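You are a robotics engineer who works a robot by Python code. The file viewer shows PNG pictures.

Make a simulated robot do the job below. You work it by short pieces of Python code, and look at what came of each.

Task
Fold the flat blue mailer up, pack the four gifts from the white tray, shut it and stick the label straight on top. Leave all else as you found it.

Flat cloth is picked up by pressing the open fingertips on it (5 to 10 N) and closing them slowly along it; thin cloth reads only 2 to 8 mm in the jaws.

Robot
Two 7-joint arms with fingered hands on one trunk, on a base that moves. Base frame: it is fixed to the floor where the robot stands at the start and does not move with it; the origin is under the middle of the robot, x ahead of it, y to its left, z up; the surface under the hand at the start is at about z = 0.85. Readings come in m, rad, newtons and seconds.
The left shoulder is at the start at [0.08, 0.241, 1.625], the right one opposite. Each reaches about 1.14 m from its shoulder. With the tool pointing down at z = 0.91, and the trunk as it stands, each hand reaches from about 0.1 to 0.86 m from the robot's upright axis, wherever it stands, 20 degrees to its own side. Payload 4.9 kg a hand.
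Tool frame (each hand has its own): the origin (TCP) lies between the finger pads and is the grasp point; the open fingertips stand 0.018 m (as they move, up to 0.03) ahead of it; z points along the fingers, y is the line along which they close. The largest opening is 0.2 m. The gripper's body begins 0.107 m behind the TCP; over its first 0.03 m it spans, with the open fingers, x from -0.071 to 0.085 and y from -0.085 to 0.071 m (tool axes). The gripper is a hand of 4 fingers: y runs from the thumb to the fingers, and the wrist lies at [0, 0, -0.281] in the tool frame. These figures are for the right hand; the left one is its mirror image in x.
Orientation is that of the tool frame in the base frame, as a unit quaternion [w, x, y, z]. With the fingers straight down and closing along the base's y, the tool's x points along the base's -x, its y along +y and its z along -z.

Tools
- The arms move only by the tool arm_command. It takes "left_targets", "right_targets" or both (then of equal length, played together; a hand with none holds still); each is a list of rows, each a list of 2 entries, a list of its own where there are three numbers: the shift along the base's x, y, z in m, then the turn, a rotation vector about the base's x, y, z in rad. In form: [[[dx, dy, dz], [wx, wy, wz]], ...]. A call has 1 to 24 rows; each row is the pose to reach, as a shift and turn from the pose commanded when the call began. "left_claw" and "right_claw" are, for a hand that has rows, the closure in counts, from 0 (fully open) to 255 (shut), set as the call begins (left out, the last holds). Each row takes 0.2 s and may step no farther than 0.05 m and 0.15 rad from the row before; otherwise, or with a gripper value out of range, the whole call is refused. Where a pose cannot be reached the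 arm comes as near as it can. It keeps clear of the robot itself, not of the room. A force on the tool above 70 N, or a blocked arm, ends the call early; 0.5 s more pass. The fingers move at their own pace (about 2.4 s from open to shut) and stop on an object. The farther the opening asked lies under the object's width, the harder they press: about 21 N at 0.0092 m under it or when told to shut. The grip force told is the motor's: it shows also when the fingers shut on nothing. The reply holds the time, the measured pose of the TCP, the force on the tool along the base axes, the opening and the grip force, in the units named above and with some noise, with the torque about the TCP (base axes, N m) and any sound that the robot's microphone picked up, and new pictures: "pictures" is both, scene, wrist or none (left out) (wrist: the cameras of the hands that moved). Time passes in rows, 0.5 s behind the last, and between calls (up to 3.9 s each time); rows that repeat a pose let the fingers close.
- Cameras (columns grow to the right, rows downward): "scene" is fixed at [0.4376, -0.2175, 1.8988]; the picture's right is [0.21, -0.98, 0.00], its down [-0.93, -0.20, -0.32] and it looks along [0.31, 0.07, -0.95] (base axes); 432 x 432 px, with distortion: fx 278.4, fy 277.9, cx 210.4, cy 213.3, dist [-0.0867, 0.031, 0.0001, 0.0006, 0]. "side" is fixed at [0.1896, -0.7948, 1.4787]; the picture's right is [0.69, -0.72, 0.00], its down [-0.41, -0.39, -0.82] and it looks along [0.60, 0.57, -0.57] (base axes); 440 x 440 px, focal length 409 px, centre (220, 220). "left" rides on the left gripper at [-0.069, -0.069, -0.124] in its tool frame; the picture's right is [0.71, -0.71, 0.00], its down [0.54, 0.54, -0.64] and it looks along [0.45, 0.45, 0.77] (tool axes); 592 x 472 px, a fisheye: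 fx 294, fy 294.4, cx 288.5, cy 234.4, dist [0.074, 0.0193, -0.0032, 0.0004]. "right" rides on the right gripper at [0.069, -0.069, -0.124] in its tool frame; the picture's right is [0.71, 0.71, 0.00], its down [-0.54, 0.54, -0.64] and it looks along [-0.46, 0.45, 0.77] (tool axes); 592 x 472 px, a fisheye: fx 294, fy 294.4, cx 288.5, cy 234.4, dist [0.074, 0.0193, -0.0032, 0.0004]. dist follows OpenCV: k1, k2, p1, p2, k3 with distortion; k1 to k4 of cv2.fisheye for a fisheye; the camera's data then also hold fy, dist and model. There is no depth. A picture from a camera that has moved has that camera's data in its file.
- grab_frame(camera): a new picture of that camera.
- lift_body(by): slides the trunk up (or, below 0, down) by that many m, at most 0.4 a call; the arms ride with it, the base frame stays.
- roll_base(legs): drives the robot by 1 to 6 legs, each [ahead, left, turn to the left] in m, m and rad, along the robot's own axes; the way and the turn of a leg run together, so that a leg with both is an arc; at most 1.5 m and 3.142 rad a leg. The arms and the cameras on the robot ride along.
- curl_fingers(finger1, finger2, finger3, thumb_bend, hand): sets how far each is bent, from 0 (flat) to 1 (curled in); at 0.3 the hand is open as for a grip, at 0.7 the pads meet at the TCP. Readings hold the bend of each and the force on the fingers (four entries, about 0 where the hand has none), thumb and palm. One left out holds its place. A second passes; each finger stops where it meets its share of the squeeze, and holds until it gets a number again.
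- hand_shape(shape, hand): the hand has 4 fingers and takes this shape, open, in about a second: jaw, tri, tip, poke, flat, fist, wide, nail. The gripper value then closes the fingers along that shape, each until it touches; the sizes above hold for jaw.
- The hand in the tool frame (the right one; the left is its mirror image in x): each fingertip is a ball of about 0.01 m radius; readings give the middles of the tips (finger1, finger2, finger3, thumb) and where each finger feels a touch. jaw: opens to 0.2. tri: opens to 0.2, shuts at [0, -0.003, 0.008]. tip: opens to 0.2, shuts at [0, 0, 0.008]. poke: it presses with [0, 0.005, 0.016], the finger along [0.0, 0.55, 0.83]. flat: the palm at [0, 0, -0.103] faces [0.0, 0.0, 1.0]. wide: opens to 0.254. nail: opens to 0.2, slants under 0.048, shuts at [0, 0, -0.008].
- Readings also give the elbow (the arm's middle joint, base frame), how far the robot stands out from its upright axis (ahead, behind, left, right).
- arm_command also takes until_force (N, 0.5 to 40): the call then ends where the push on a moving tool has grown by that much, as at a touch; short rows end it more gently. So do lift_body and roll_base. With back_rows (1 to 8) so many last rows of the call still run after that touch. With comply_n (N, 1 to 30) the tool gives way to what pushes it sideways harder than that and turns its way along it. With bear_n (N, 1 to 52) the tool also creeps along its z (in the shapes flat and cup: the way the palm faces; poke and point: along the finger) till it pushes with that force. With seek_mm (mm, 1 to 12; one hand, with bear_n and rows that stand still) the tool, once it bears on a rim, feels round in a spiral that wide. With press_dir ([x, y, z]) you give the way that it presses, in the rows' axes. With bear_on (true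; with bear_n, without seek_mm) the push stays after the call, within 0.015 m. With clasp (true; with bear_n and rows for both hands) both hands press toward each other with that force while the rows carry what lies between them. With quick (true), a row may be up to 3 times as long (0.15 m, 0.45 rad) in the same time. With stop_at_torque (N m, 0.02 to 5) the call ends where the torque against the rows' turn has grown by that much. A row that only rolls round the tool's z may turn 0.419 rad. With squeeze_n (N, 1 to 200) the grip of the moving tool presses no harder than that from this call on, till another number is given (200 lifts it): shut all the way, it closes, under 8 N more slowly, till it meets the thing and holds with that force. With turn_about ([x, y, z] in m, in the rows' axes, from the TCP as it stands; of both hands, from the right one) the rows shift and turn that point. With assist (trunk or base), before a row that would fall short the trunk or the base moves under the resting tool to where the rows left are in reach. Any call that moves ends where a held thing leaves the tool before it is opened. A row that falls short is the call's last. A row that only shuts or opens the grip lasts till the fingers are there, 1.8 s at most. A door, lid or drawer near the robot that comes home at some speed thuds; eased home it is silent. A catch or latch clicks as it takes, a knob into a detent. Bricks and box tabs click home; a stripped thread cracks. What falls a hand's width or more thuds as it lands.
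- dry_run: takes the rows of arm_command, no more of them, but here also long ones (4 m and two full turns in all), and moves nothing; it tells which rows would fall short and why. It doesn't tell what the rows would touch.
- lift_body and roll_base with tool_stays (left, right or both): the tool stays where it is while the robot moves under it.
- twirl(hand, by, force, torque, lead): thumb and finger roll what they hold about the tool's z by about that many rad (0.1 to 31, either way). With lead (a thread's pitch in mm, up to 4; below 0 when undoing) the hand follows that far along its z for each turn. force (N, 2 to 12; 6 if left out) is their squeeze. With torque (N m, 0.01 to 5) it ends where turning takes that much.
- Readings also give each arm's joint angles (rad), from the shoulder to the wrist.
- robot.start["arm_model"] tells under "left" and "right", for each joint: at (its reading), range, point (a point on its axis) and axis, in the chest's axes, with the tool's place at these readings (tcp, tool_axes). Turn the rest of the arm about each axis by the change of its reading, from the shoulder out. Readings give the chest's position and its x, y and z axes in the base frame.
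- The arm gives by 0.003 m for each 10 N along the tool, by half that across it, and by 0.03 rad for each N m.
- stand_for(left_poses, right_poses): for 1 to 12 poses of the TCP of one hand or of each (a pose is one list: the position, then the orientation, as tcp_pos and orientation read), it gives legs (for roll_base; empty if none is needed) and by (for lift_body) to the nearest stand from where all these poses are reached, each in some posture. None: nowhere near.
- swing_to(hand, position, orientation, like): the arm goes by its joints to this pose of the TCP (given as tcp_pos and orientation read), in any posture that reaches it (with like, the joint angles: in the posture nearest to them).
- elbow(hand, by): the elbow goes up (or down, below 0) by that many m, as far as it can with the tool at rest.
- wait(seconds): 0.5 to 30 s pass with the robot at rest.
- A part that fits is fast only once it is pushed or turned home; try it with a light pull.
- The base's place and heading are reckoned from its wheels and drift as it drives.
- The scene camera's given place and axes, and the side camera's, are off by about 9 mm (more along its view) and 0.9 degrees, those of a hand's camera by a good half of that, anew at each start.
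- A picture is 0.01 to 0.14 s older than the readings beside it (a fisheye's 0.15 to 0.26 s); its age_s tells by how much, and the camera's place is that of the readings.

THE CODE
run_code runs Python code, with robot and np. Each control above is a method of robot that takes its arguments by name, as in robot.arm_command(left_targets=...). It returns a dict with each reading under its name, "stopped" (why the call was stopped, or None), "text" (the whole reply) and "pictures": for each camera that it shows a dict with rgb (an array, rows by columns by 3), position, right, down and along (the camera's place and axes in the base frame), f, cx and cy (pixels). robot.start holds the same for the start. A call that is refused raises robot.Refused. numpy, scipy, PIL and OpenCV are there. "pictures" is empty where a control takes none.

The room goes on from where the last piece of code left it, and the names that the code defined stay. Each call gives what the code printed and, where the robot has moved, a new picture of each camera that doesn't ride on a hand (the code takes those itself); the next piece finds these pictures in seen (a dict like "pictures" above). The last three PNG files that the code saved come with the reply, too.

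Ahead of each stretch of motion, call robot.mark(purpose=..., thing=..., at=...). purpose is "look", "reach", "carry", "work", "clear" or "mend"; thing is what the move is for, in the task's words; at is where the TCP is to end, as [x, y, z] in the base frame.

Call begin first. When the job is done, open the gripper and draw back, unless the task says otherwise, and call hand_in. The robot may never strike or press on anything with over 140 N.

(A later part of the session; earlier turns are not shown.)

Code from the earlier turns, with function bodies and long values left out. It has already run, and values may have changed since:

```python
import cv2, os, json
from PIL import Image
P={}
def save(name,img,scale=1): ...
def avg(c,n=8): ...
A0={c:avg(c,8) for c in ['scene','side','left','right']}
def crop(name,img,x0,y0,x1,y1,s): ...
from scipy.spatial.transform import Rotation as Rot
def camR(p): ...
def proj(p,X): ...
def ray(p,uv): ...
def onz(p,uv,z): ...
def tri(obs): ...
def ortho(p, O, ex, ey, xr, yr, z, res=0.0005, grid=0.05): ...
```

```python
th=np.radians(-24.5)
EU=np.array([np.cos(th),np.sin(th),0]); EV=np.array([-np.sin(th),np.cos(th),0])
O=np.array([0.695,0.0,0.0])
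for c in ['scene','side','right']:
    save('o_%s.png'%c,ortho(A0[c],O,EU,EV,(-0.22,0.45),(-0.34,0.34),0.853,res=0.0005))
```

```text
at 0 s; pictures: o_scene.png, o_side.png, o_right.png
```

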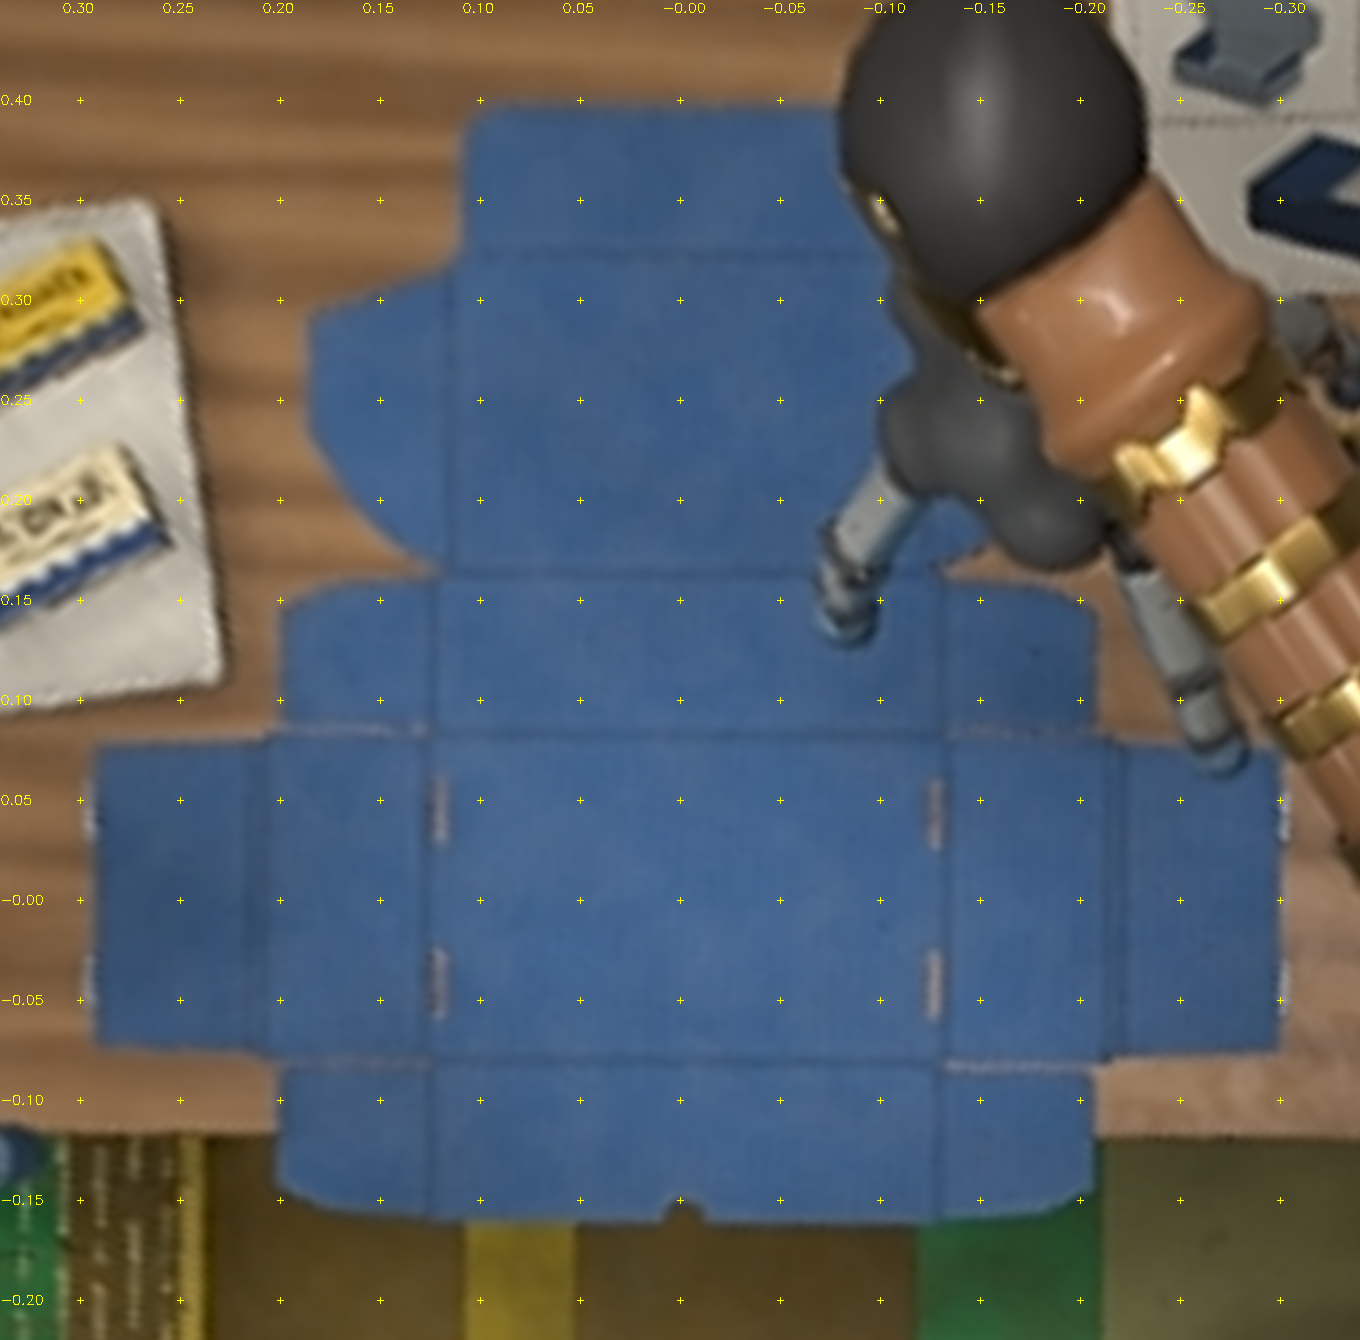

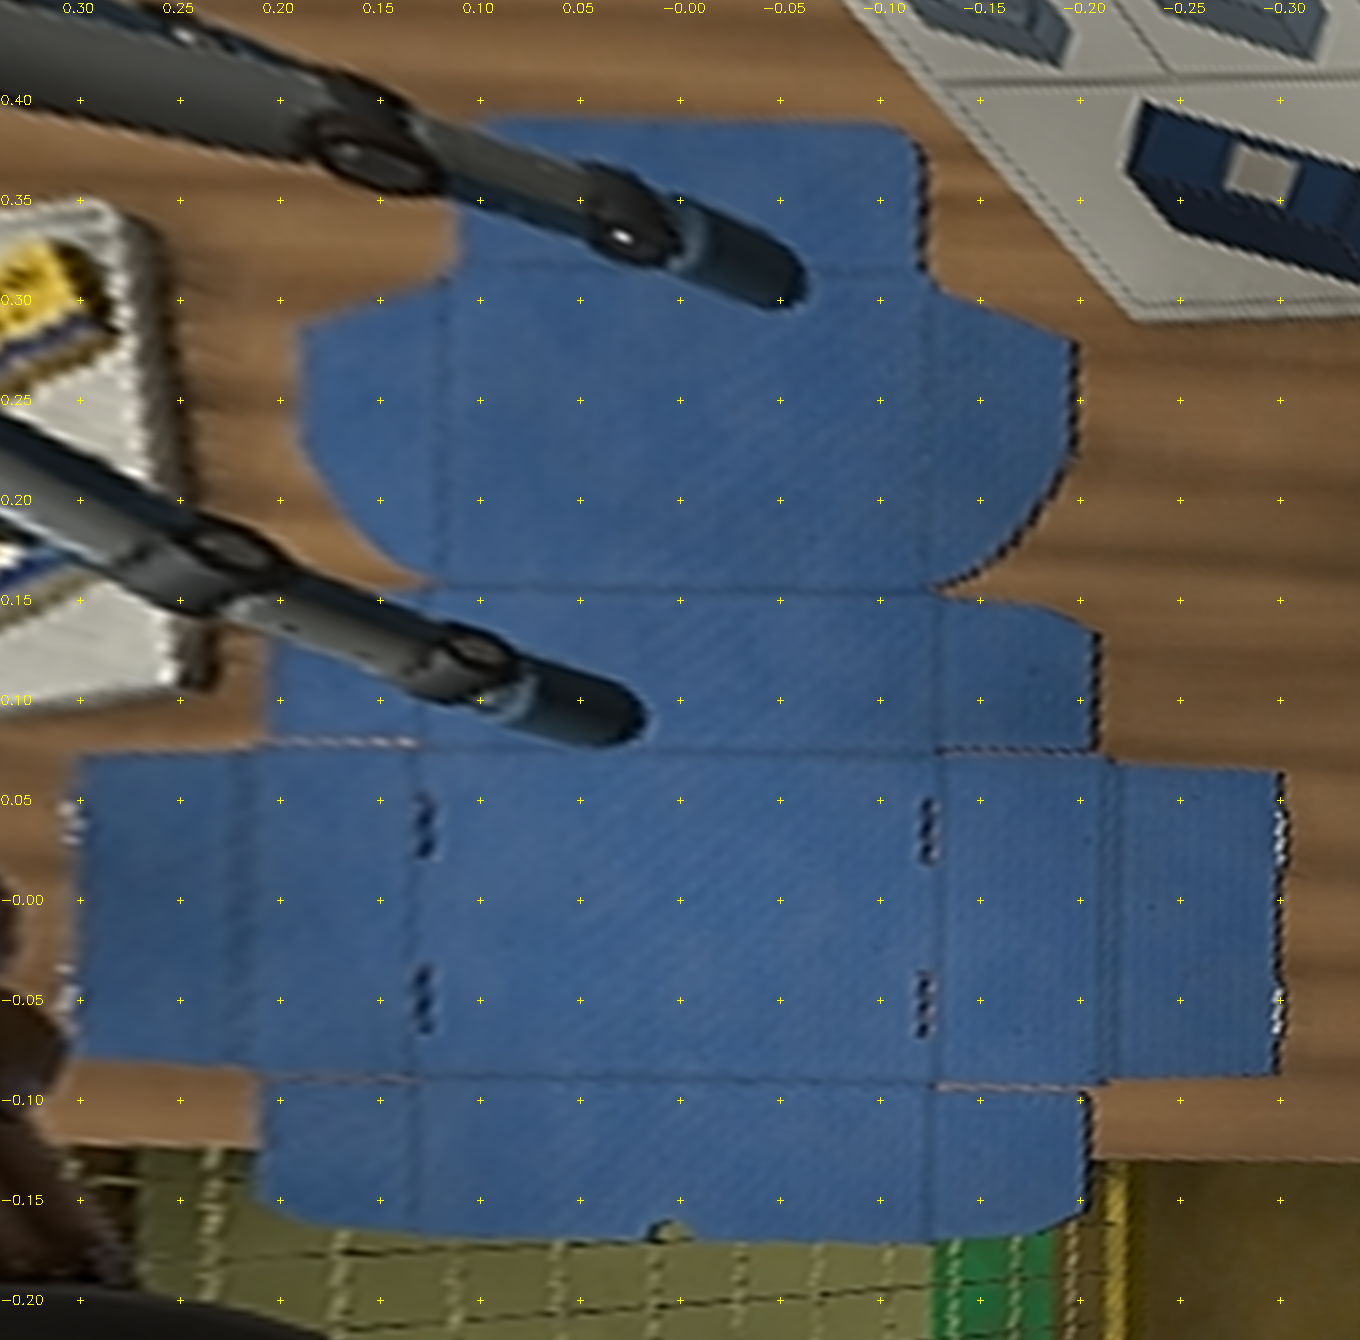

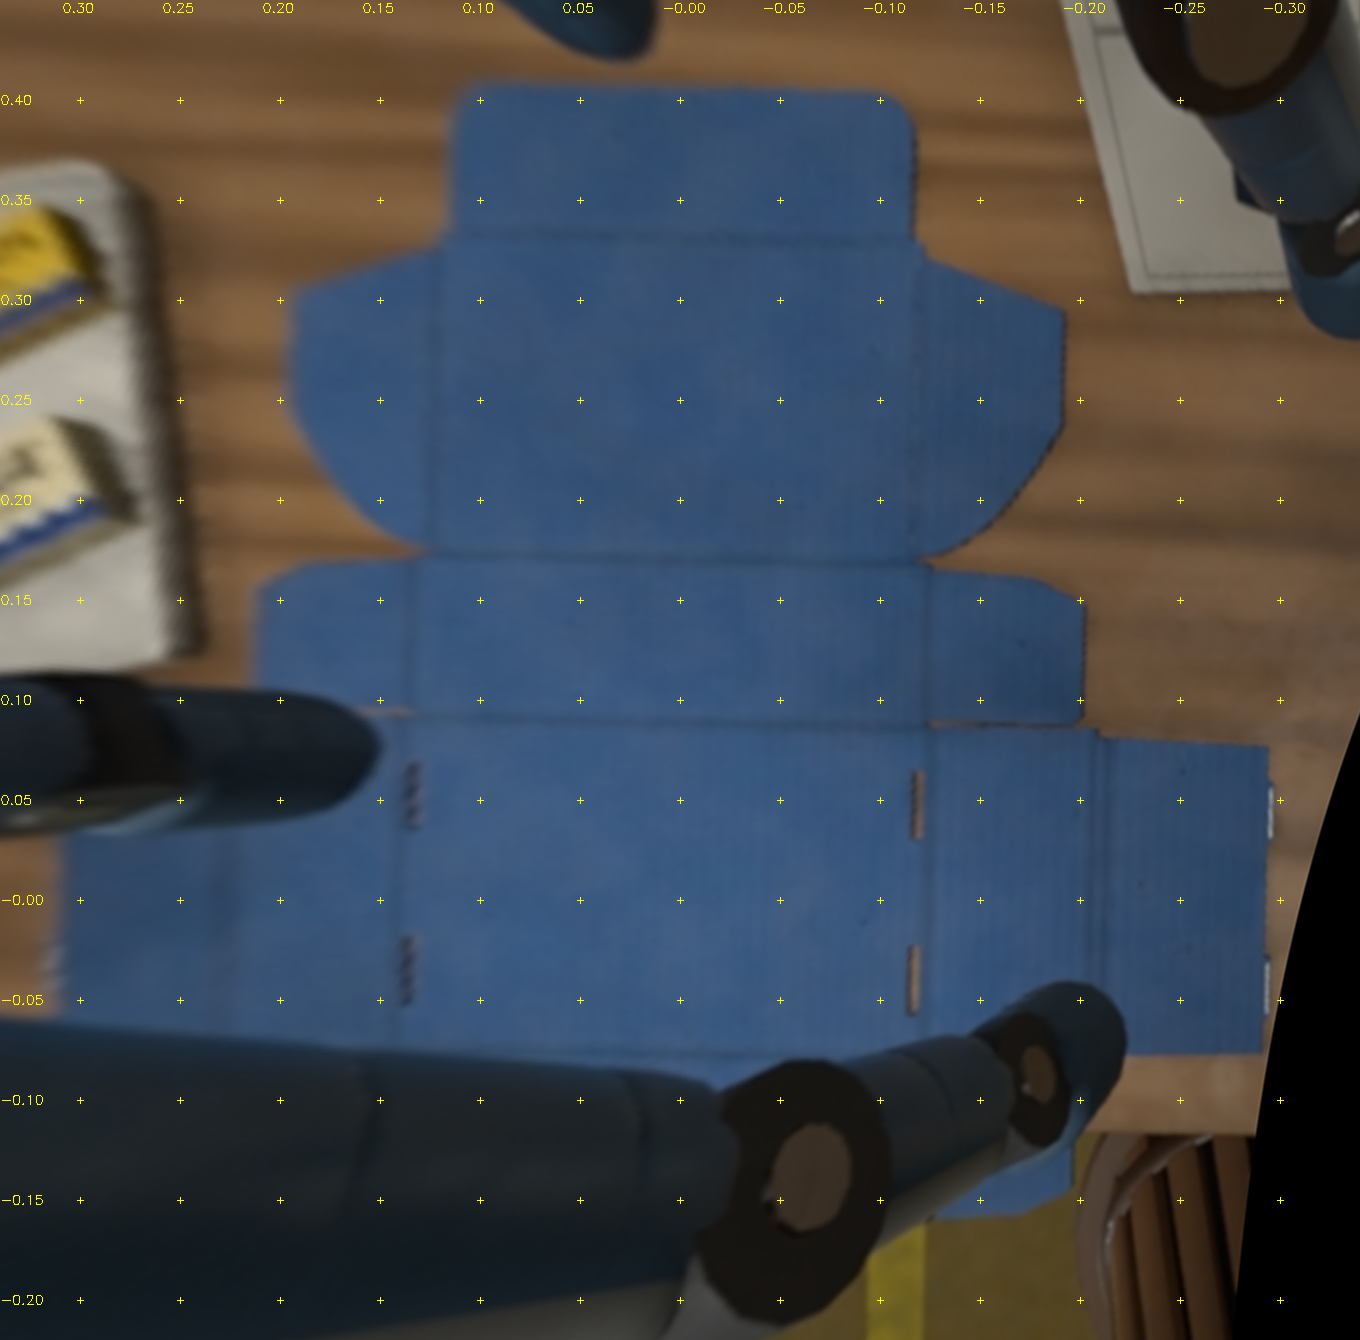

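```python
import time
S0=robot.start
def qR(q): return Rot.from_quat([q[1],q[2],q[3],q[0]]).as_matrix()
def tipsW(s,h):
    return np.array(s[h+'_tcp_pos'])+np.array(s[h+'_fingertips'])@qR(s[h+'_orientation']).T
def zoom(name,p,box,s,pts=None,lines=None,gain=1.0,tick=10):
    x0,y0,x1,y1=box
    img=np.clip(p['rgb'].astype(np.float32)*gain,0,255).astype(np.uint8)
    M=np.array([[s,0,-x0*s],[0,s,-y0*s]],float)
    im=cv2.warpAffine(img,M,(int((x1-x0)*s),int((y1-y0)*s)),flags=cv2.INTER_CUBIC)
    T=lambda q:(int(round((q[0]-x0)*s)),int(round((q[1]-y0)*s)))
    if pts is not None:
        for q in proj(p,pts):
            if abs(q).max()<5000: cv2.drawMarker(im,T(q),(255,0,0),cv2.MARKER_CROSS,10,1)
    if lines is not None:
        for L in lines:
            L=np.asarray(L,float)
            D=np.concatenate([np.linspace(L[i],L[i+1],8) for i in range(len(L)-1)])
            q=proj(p,D)
            if abs(q).max()<5000: cv2.polylines(im,[np.array([T(a) for a in q],np.int32)],False,(255,255,0),1,cv2.LINE_AA)
    if tick:
        for x in range(int(np.ceil(x0/tick)*tick),int(x1),tick):
            cv2.line(im,T((x,y0)),(T((x,y0))[0],6),(0,255,0),1); cv2.putText(im,str(x),(T((x,y0))[0]-12,18),0,0.38,(0,255,0),1)
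        for y in range(int(np.ceil(y0/tick)*tick),int(y1),tick):
            cv2.line(im,T((x0,y)),(6,T((x0,y))[1]),(0,255,0),1); cv2.putText(im,str(y),(8,T((x0,y))[1]+4),0,0.38,(0,255,0),1)
    if name: Image.fromarray(im).save(name)
    return im
pts=np.concatenate([tipsW(S0,'left'),tipsW(S0,'right')])
zoom('z1.png',A0['side'],(140,70,280,220),7,pts,gain=1.5)
zoom('z2.png',A0['scene'],(190,150,300,270),8,pts,gain=1.5)
zoom('z3.png',A0['scene'],(0,150,110,250),8,pts,gain=1.5)
print(proj(A0['side'],pts)); print(proj(A0['scene'],pts)); print(proj(A0['right'],pts[4:])); print(proj(A0['left'],pts[:4]))
```

```text
[[ 78.26047896 101.36910215]
 [ 26.24086427 101.96303001]
 [  5.37809088 120.77440177]
 [ 63.40035149 120.28338616]
 [170.86083551 200.34197016]
 [175.95385043 164.12264182]
 [244.47560706 162.98661898]
 [250.44692805 199.30162209]]
[[ 67.84346025 166.57482197]
 [ 26.58623505 189.64254197]
 [ 42.85915986 226.65576125]
 [ 86.08116162 201.86255786]
 [236.2321744  251.67067923]
 [209.08563485 211.96429   ]
 [248.25897954 187.71828268]
 [276.68192927 225.42705619]]
[[460.93764797  85.20811081]
 [393.19304304 298.99935032]
 [189.24435003 300.41654872]
 [122.75886607  82.2982863 ]]
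[[115.02416532  81.6599832 ]
 [184.6671033  298.91389933]
 [388.35376962 299.6844751 ]
 [456.14826536  80.68722891]]
at 0 s; pictures: z1.png, z2.png, z3.png
```

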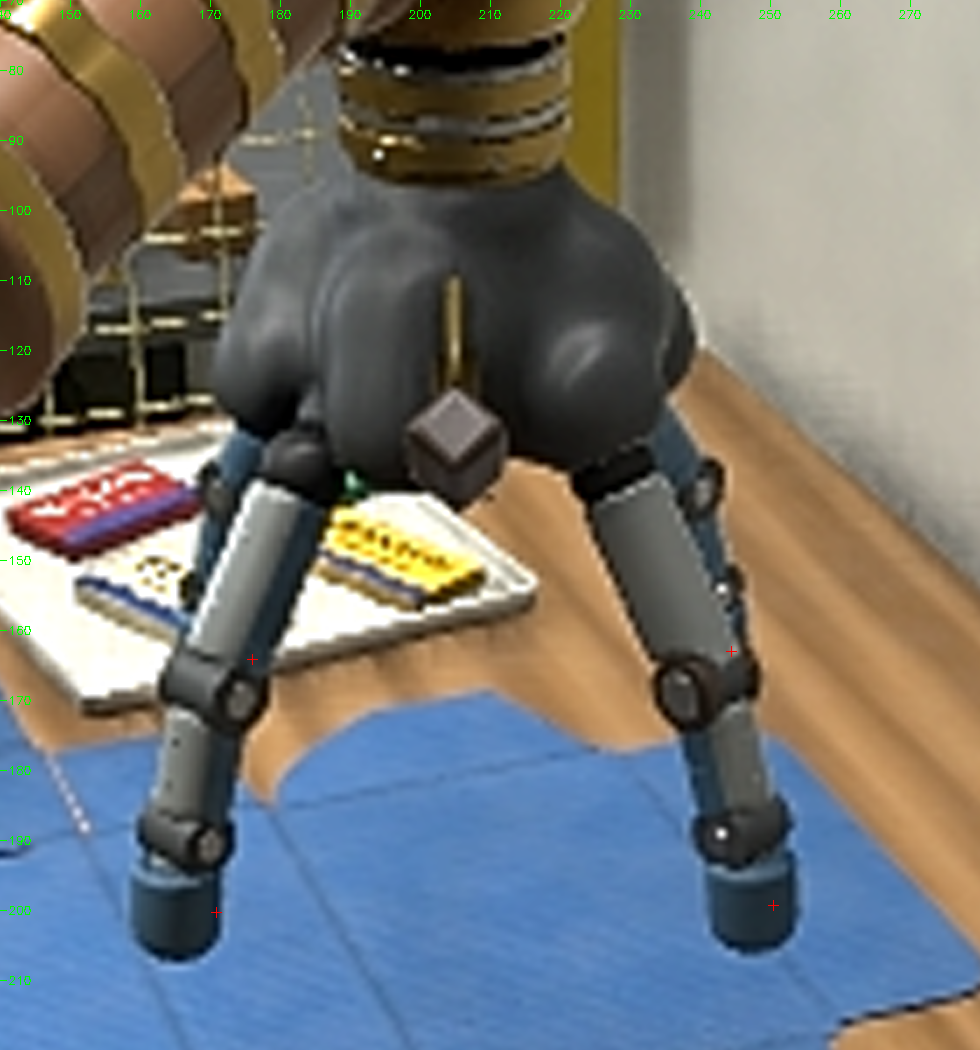

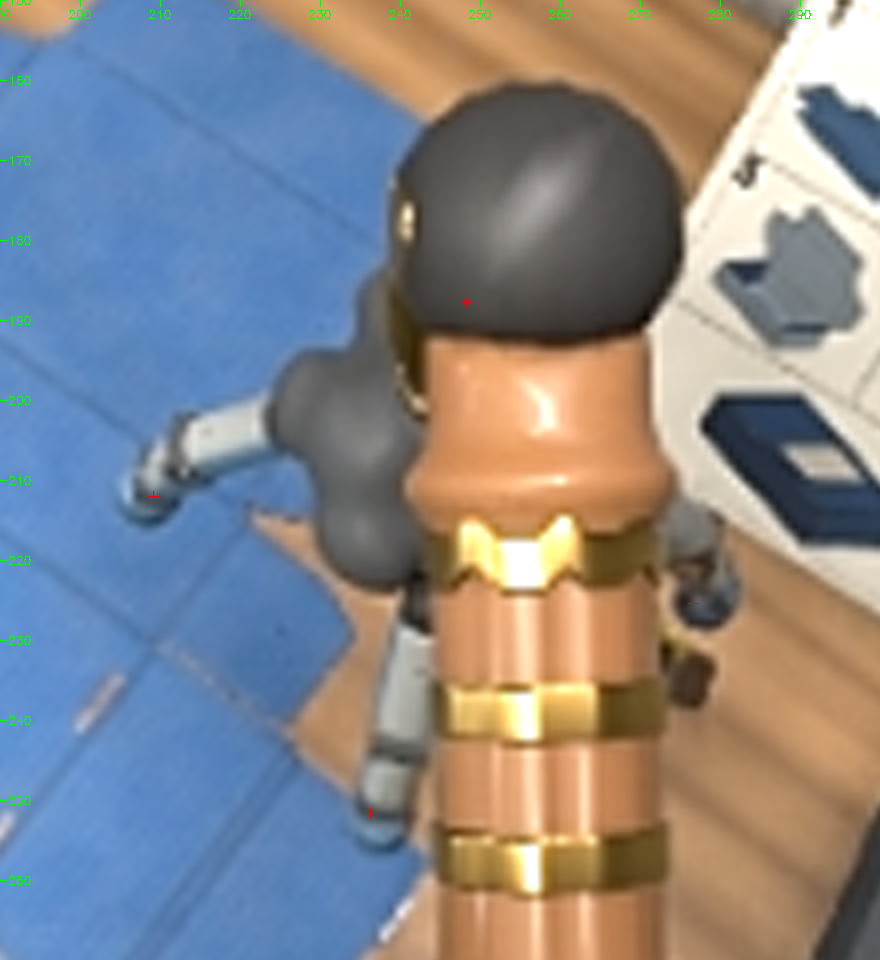

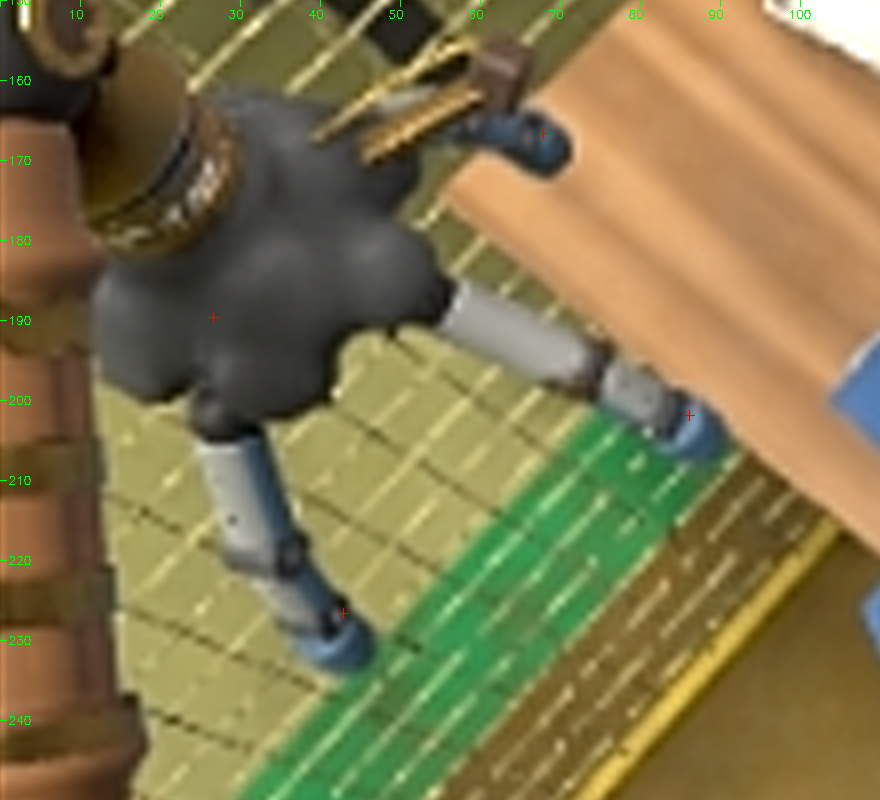

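```python
def circ3(p,C,r,n=24):
    d=C-p['position']; d/=np.linalg.norm(d)
    a=np.cross(d,[0.3,0.2,1]); a/=np.linalg.norm(a); b=np.cross(d,a)
    t=np.linspace(0,2*np.pi,n)
    return C+r*(np.outer(np.cos(t),a)+np.outer(np.sin(t),b))
def mosaic(name,ims,cols=2):
    h=max(i.shape[0] for i in ims); w=max(i.shape[1] for i in ims)
    rows=(len(ims)+cols-1)//cols
    M=np.zeros((rows*h,cols*w,3),np.uint8)
    for k,i in enumerate(ims): M[(k//cols)*h:(k//cols)*h+i.shape[0],(k%cols)*w:(k%cols)*w+i.shape[1]]=i
    Image.fromarray(M).save(name)
for h,g in (('right',2.5),('left',1.2)):
    T=tipsW(S0,h); ims=[]
    for C in T:
        q=proj(A0[h],C)[0]; x,y=int(q[0]),int(q[1])
        ims.append(zoom(None,A0[h],(x-50,y-40,x+50,y+60),5,[C],[circ3(A0[h],C,0.01)],gain=g))
    mosaic('z_%s.png'%h,ims)
zoom('z3.png',A0['side'],(0,50,100,140),9,pts,gain=2)
```

```text
at 0 s; pictures: z_right.png, z_left.png, z3.png
```

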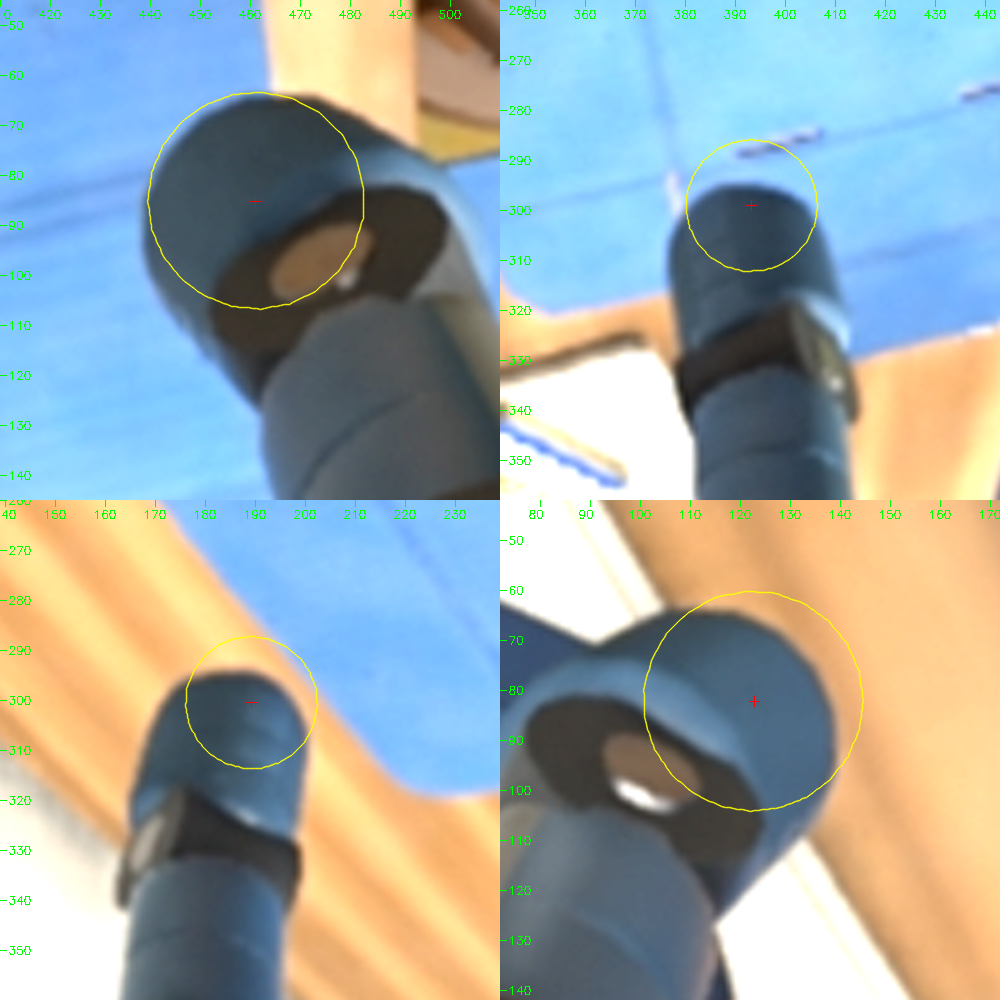

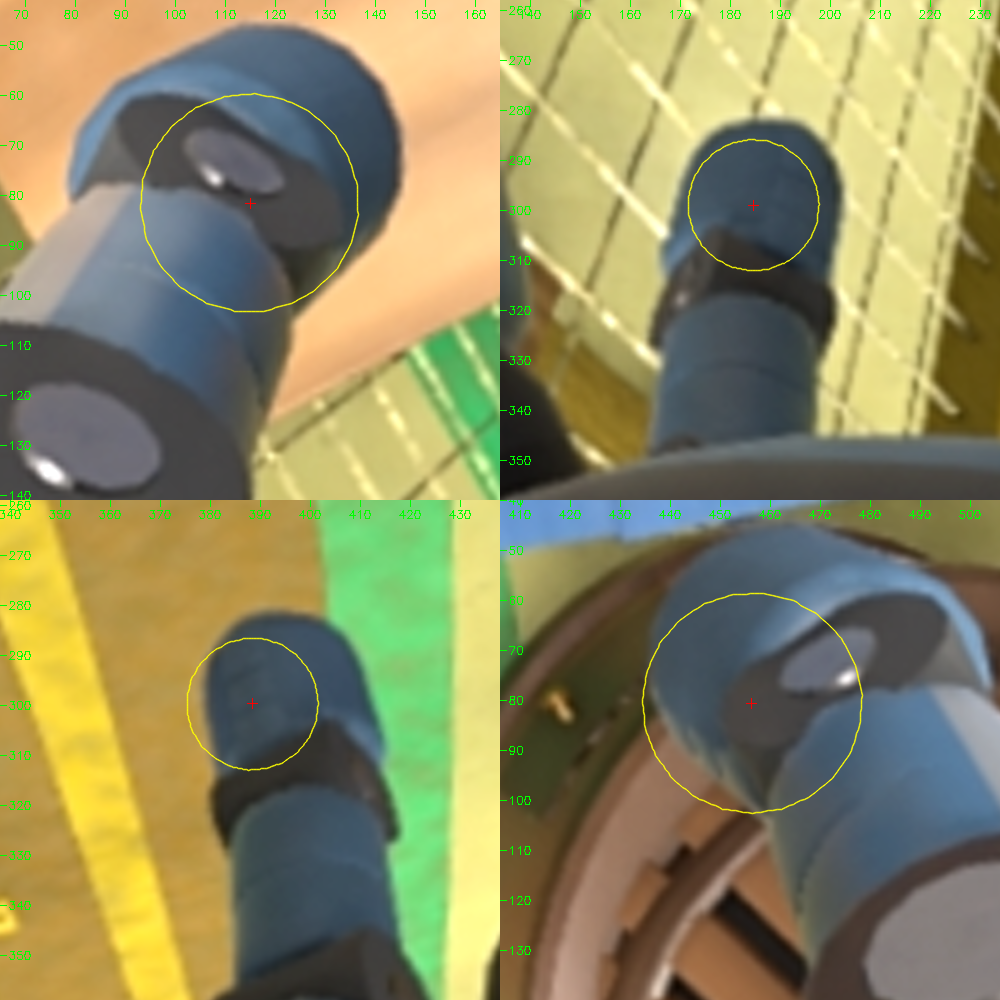

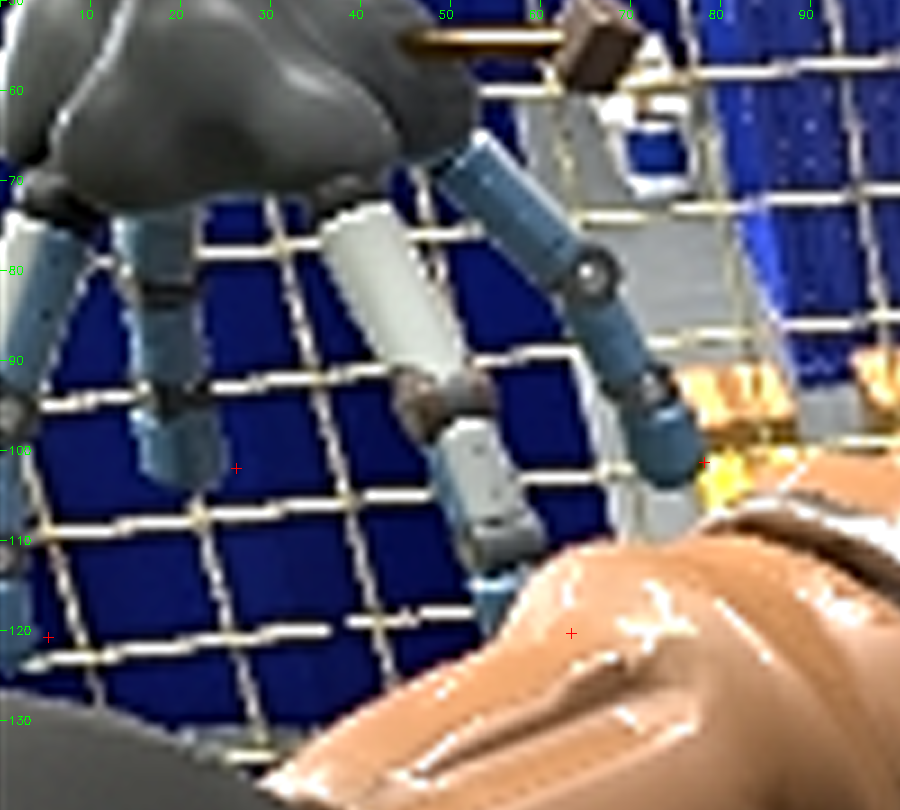

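```python
save('o1.png',ortho(A0['scene'],O,EU,EV,(-0.4,0.65),(-1.0,0.8),0.85,res=0.0013,grid=0.1))
save('o2.png',ortho(A0['scene'],O,EU,EV,(-1.0,0.9),(-1.2,1.3),0.0,res=0.002,grid=0.2))
# arm model
class Arm:
    def __init__(s,m):
        s.q0=np.array(m['at']); s.rng=np.array(m['range']); s.pt=np.array(m['point']); s.ax=np.array(m['axis']); s.ax/=np.linalg.norm(s.ax,axis=1,keepdims=True)
        s.tcp=np.array(m['tcp']); s.R=np.array(m['tool_axes']).T
    def fk(s,q):
        R=np.eye(3); t=np.zeros(3); P=[];Ax=[]
        for i in range(7):
            p=R@s.pt[i]+t; a=R@s.ax[i]; P.append(p);Ax.append(a)
            Q=Rot.from_rotvec(a*(q[i]-s.q0[i])).as_matrix()
            R=Q@R; t=Q@(t-p)+p
        return R@s.tcp+t,R@s.R,np.array(P),np.array(Ax)
    def ik(s,p,R,q,n=60):
        q=np.array(q,float)
        for it in range(n):
            x,Rx,P,Ax=s.fk(q)
            e=np.r_[p-x,0.3*Rot.from_matrix(R@Rx.T).as_rotvec()]
            if np.linalg.norm(e)<1e-4: break
            J=np.r_[np.cross(Ax,x-P).T,0.3*Ax.T]
            mid=s.rng.mean(1); half=(s.rng[:,1]-s.rng[:,0])/2
            w=np.clip(1-np.abs((q-mid)/half)**8,0.05,1)
            dq=w*(J.T@np.linalg.solve((J*w)@J.T+1e-4*np.eye(6),e))
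            q=np.clip(q+dq*min(1,0.3/np.abs(dq).max()),s.rng[:,0],s.rng[:,1])
        return q,np.linalg.norm(e)
ARM={h:Arm(S0['arm_model'][h]) for h in ('left','right')}
for h in ARM: print(ARM[h].fk(ARM[h].q0)[:2])
print(S0['arm_model']['left']['tool_axes'], qR(S0['left_orientation']))
```

```text
(array([ 0.6584,  0.3549, -0.5422]), array([[-1.0e+00, -1.0e-04,  8.1e-03],
       [-1.0e-04,  1.0e+00,  0.0e+00],
       [-8.1e-03,  0.0e+00, -1.0e+00]]))
(array([ 0.7122, -0.2608, -0.5534]), array([[-1.e+00, -1.e-04,  8.e-03],
       [-1.e-04,  1.e+00, -3.e-04],
       [-8.e-03, -3.e-04, -1.e+00]]))
[[-1.0, -0.0001, -0.0081], [-0.0001, 1.0, 0.0], [0.0081, 0.0, -1.0]] [[-9.999980e-01 -1.999996e-06 -1.999996e-03]
 [ 1.999996e-06  9.999980e-01 -1.999996e-03]
 [ 1.999996e-03 -1.999996e-03 -9.999960e-01]]
at 0 s; pictures: o1.png, o2.png
```

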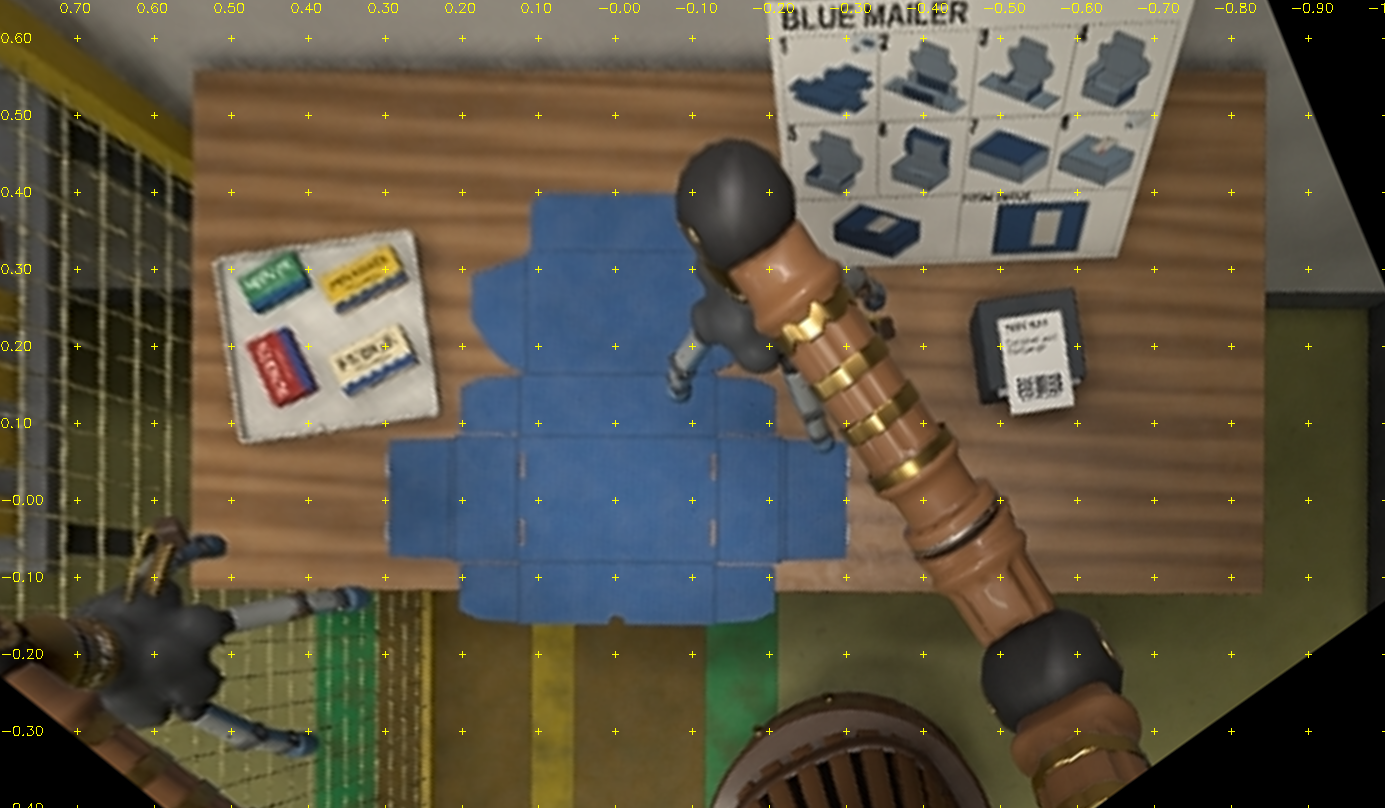

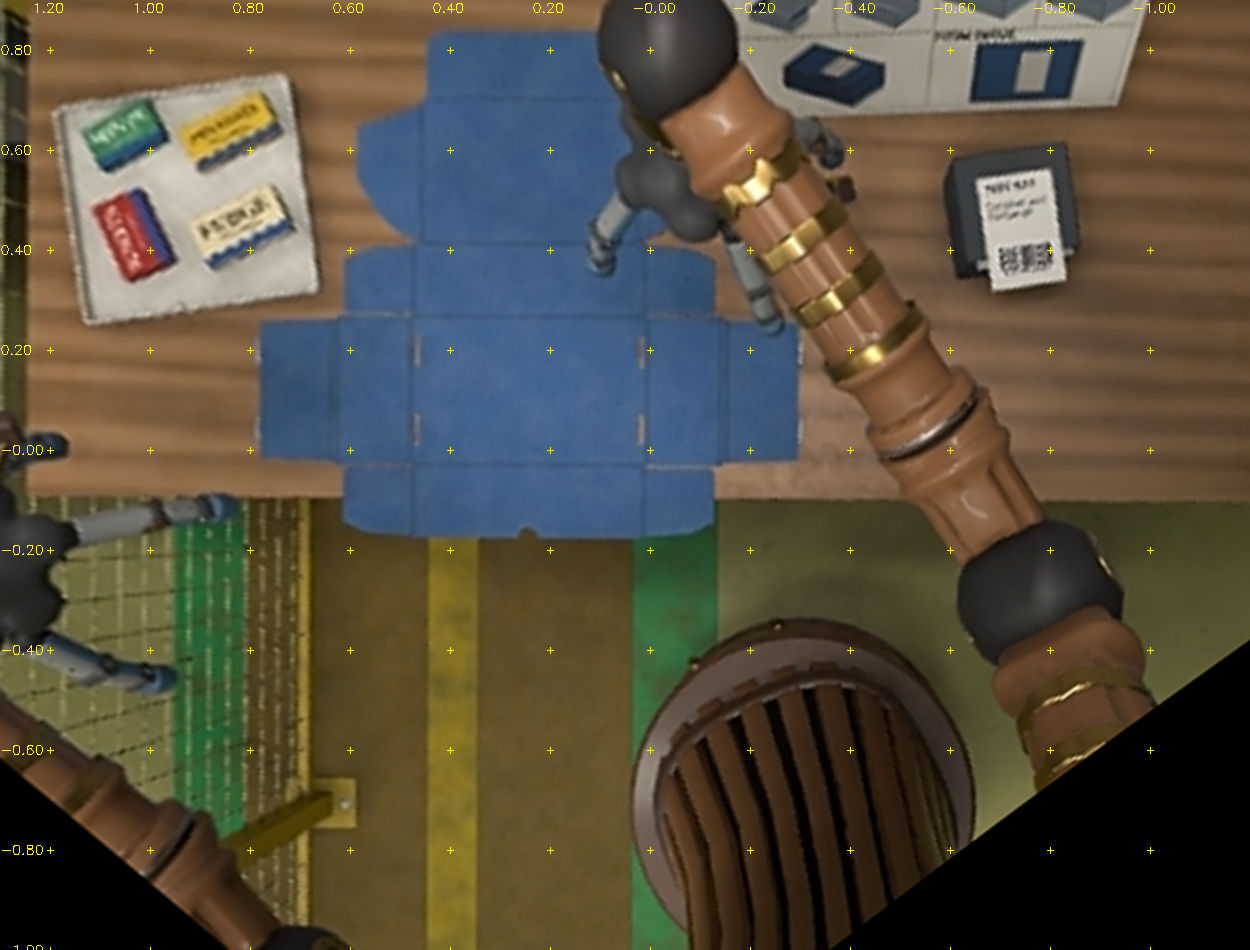

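```python
tgt=O+(-0.55)*EU+(-0.02)*EV
x0,y0,h0=S0['robot x, y, heading']
d=tgt[:2]-np.array([x0,y0]); t=th-h0
V=np.array([[np.sin(t)/t,-(1-np.cos(t))/t],[(1-np.cos(t))/t,np.sin(t)/t]])
leg=np.linalg.solve(V,d); print(tgt,leg,t)
Rz=Rot.from_rotvec([0,0,t]).as_matrix()
robot.mark(purpose='reach',thing='flat blue mailer',at=list(map(float,Rz@np.array(S0['right_tcp_pos'])+np.r_[tgt[:2],0])))
S=robot.roll_base(legs=[[float(leg[0]),float(leg[1]),float(t)]])
print(S['text'])
```

```text
[0.18622744 0.20988206 0.        ] [0.13650402 0.2457458 ] -0.4276056667386107
t: 2.1
left_tcp_pos: [0.9347, 0.268, 1.0782]
left_orientation: [-0.001, 0.204, 0.979, 0.001]
left_force: [-0.5, -1.5, 1.2]
left_moment: [0.01, 0.02, 0.02]
left_grip_width: 0.1998
left_gripper_force: 0.1
left_shape: jaw
left_bend: [0.3, 0.3, 0.3, 0.3]
left_finger forces: [0.0, 0.0, 0.1, 0.0, 0.0, 0.0]
left_fingertips: [[-0.1101, 0.0002, 0.008], [0.0002, 0.1097, 0.0083], [0.1094, 0.0003, 0.008], [-0.0003, -0.1099, 0.008]]
left_joint angles: [0.147, 0.374, 0.059, 1.634, -0.023, -2.005, 1.358]
left_elbow: [0.5489, 0.3511, 1.2243]
right_tcp_pos: [0.7384, -0.3178, 1.0659]
right_orientation: [0.0, 0.204, 0.979, 0.001]
right_force: [0.1, -0.8, -0.6]
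right_moment: [0.03, 0.0, -0.01]
right_grip_width: 0.1998
right_gripper_force: 0.1
right_shape: jaw
right_bend: [0.3, 0.3, 0.3, 0.3]
right_finger forces: [0.1, 0.0, 0.0, 0.1, 0.0, 0.0]
right_fingertips: [[0.109, 0.0005, 0.0081], [0.0008, 0.1088, 0.0076], [-0.1091, 0.0003, 0.0073], [0.0001, -0.1095, 0.0077]]
right_joint angles: [0.473, 0.532, -0.653, 1.471, 0.33, -1.89, -1.354]
right_elbow: [0.3419, -0.224, 1.2566]
trunk travel left (down, up): [-0.643, 0.197]
robot x, y, heading: [0.1832, 0.2124, -0.408]
stands out: [0.841, 0.3, 0.474, 0.411]
chest position: [0.1873, 0.2054, 1.6256]
chest axes: [[0.917, -0.3989, -0.0035], [0.3989, 0.917, 0.0014], [0.0026, -0.0027, 1.0]]
at 2 s; pictures: scene, side
```

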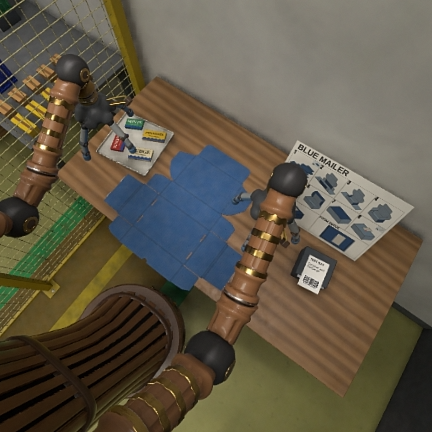

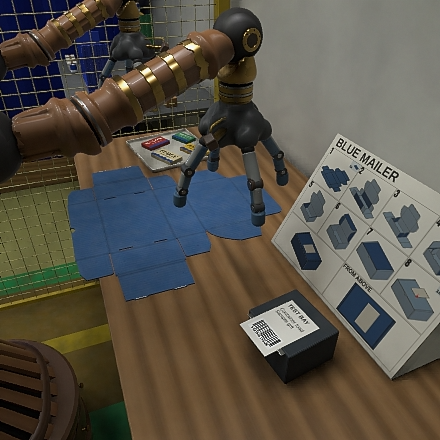

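```python
S1=S
A1={c:avg(c,8) for c in ['scene','side','left','right']}
pts=np.concatenate([tipsW(S1,'left'),tipsW(S1,'right')])
save('a_left.png',A1['left']['rgb'],2)
save('a_right.png',np.clip(A1['right']['rgb']*1.6,0,255).astype(np.uint8),2)
mosaic('z1.png',[zoom(None,A1['side'],(165,150,295,240),6,pts,gain=1.5),zoom(None,A1['side'],(100,60,190,130),7,pts,gain=2),zoom(None,A1['scene'],(220,175,310,265),7,pts,gain=1.5),zoom(None,A1['scene'],(65,90,155,180),7,pts,gain=1.5)])
print(proj(A1['side'],pts)); print(proj(A1['scene'],pts))
```

```text
[[171.58693688  90.99048018]
 [129.9495942   85.53555322]
 [102.32858956  99.55529732]
 [146.84449807 106.30844004]
 [185.25945615 197.22787637]
 [215.2619233  163.83711673]
 [282.32518823 176.09196516]
 [260.66879433 213.93615899]]
[[126.65271224 111.56567684]
 [ 84.81735649 118.18198284]
 [ 84.85663073 154.17948117]
 [129.11849599 147.36034073]
 [241.86980946 244.25726765]
 [232.4786286  198.65311354]
 [278.38013431 191.29939335]
 [290.34354833 236.35040647]]
at 2 s; pictures: a_left.png, a_right.png, z1.png
```

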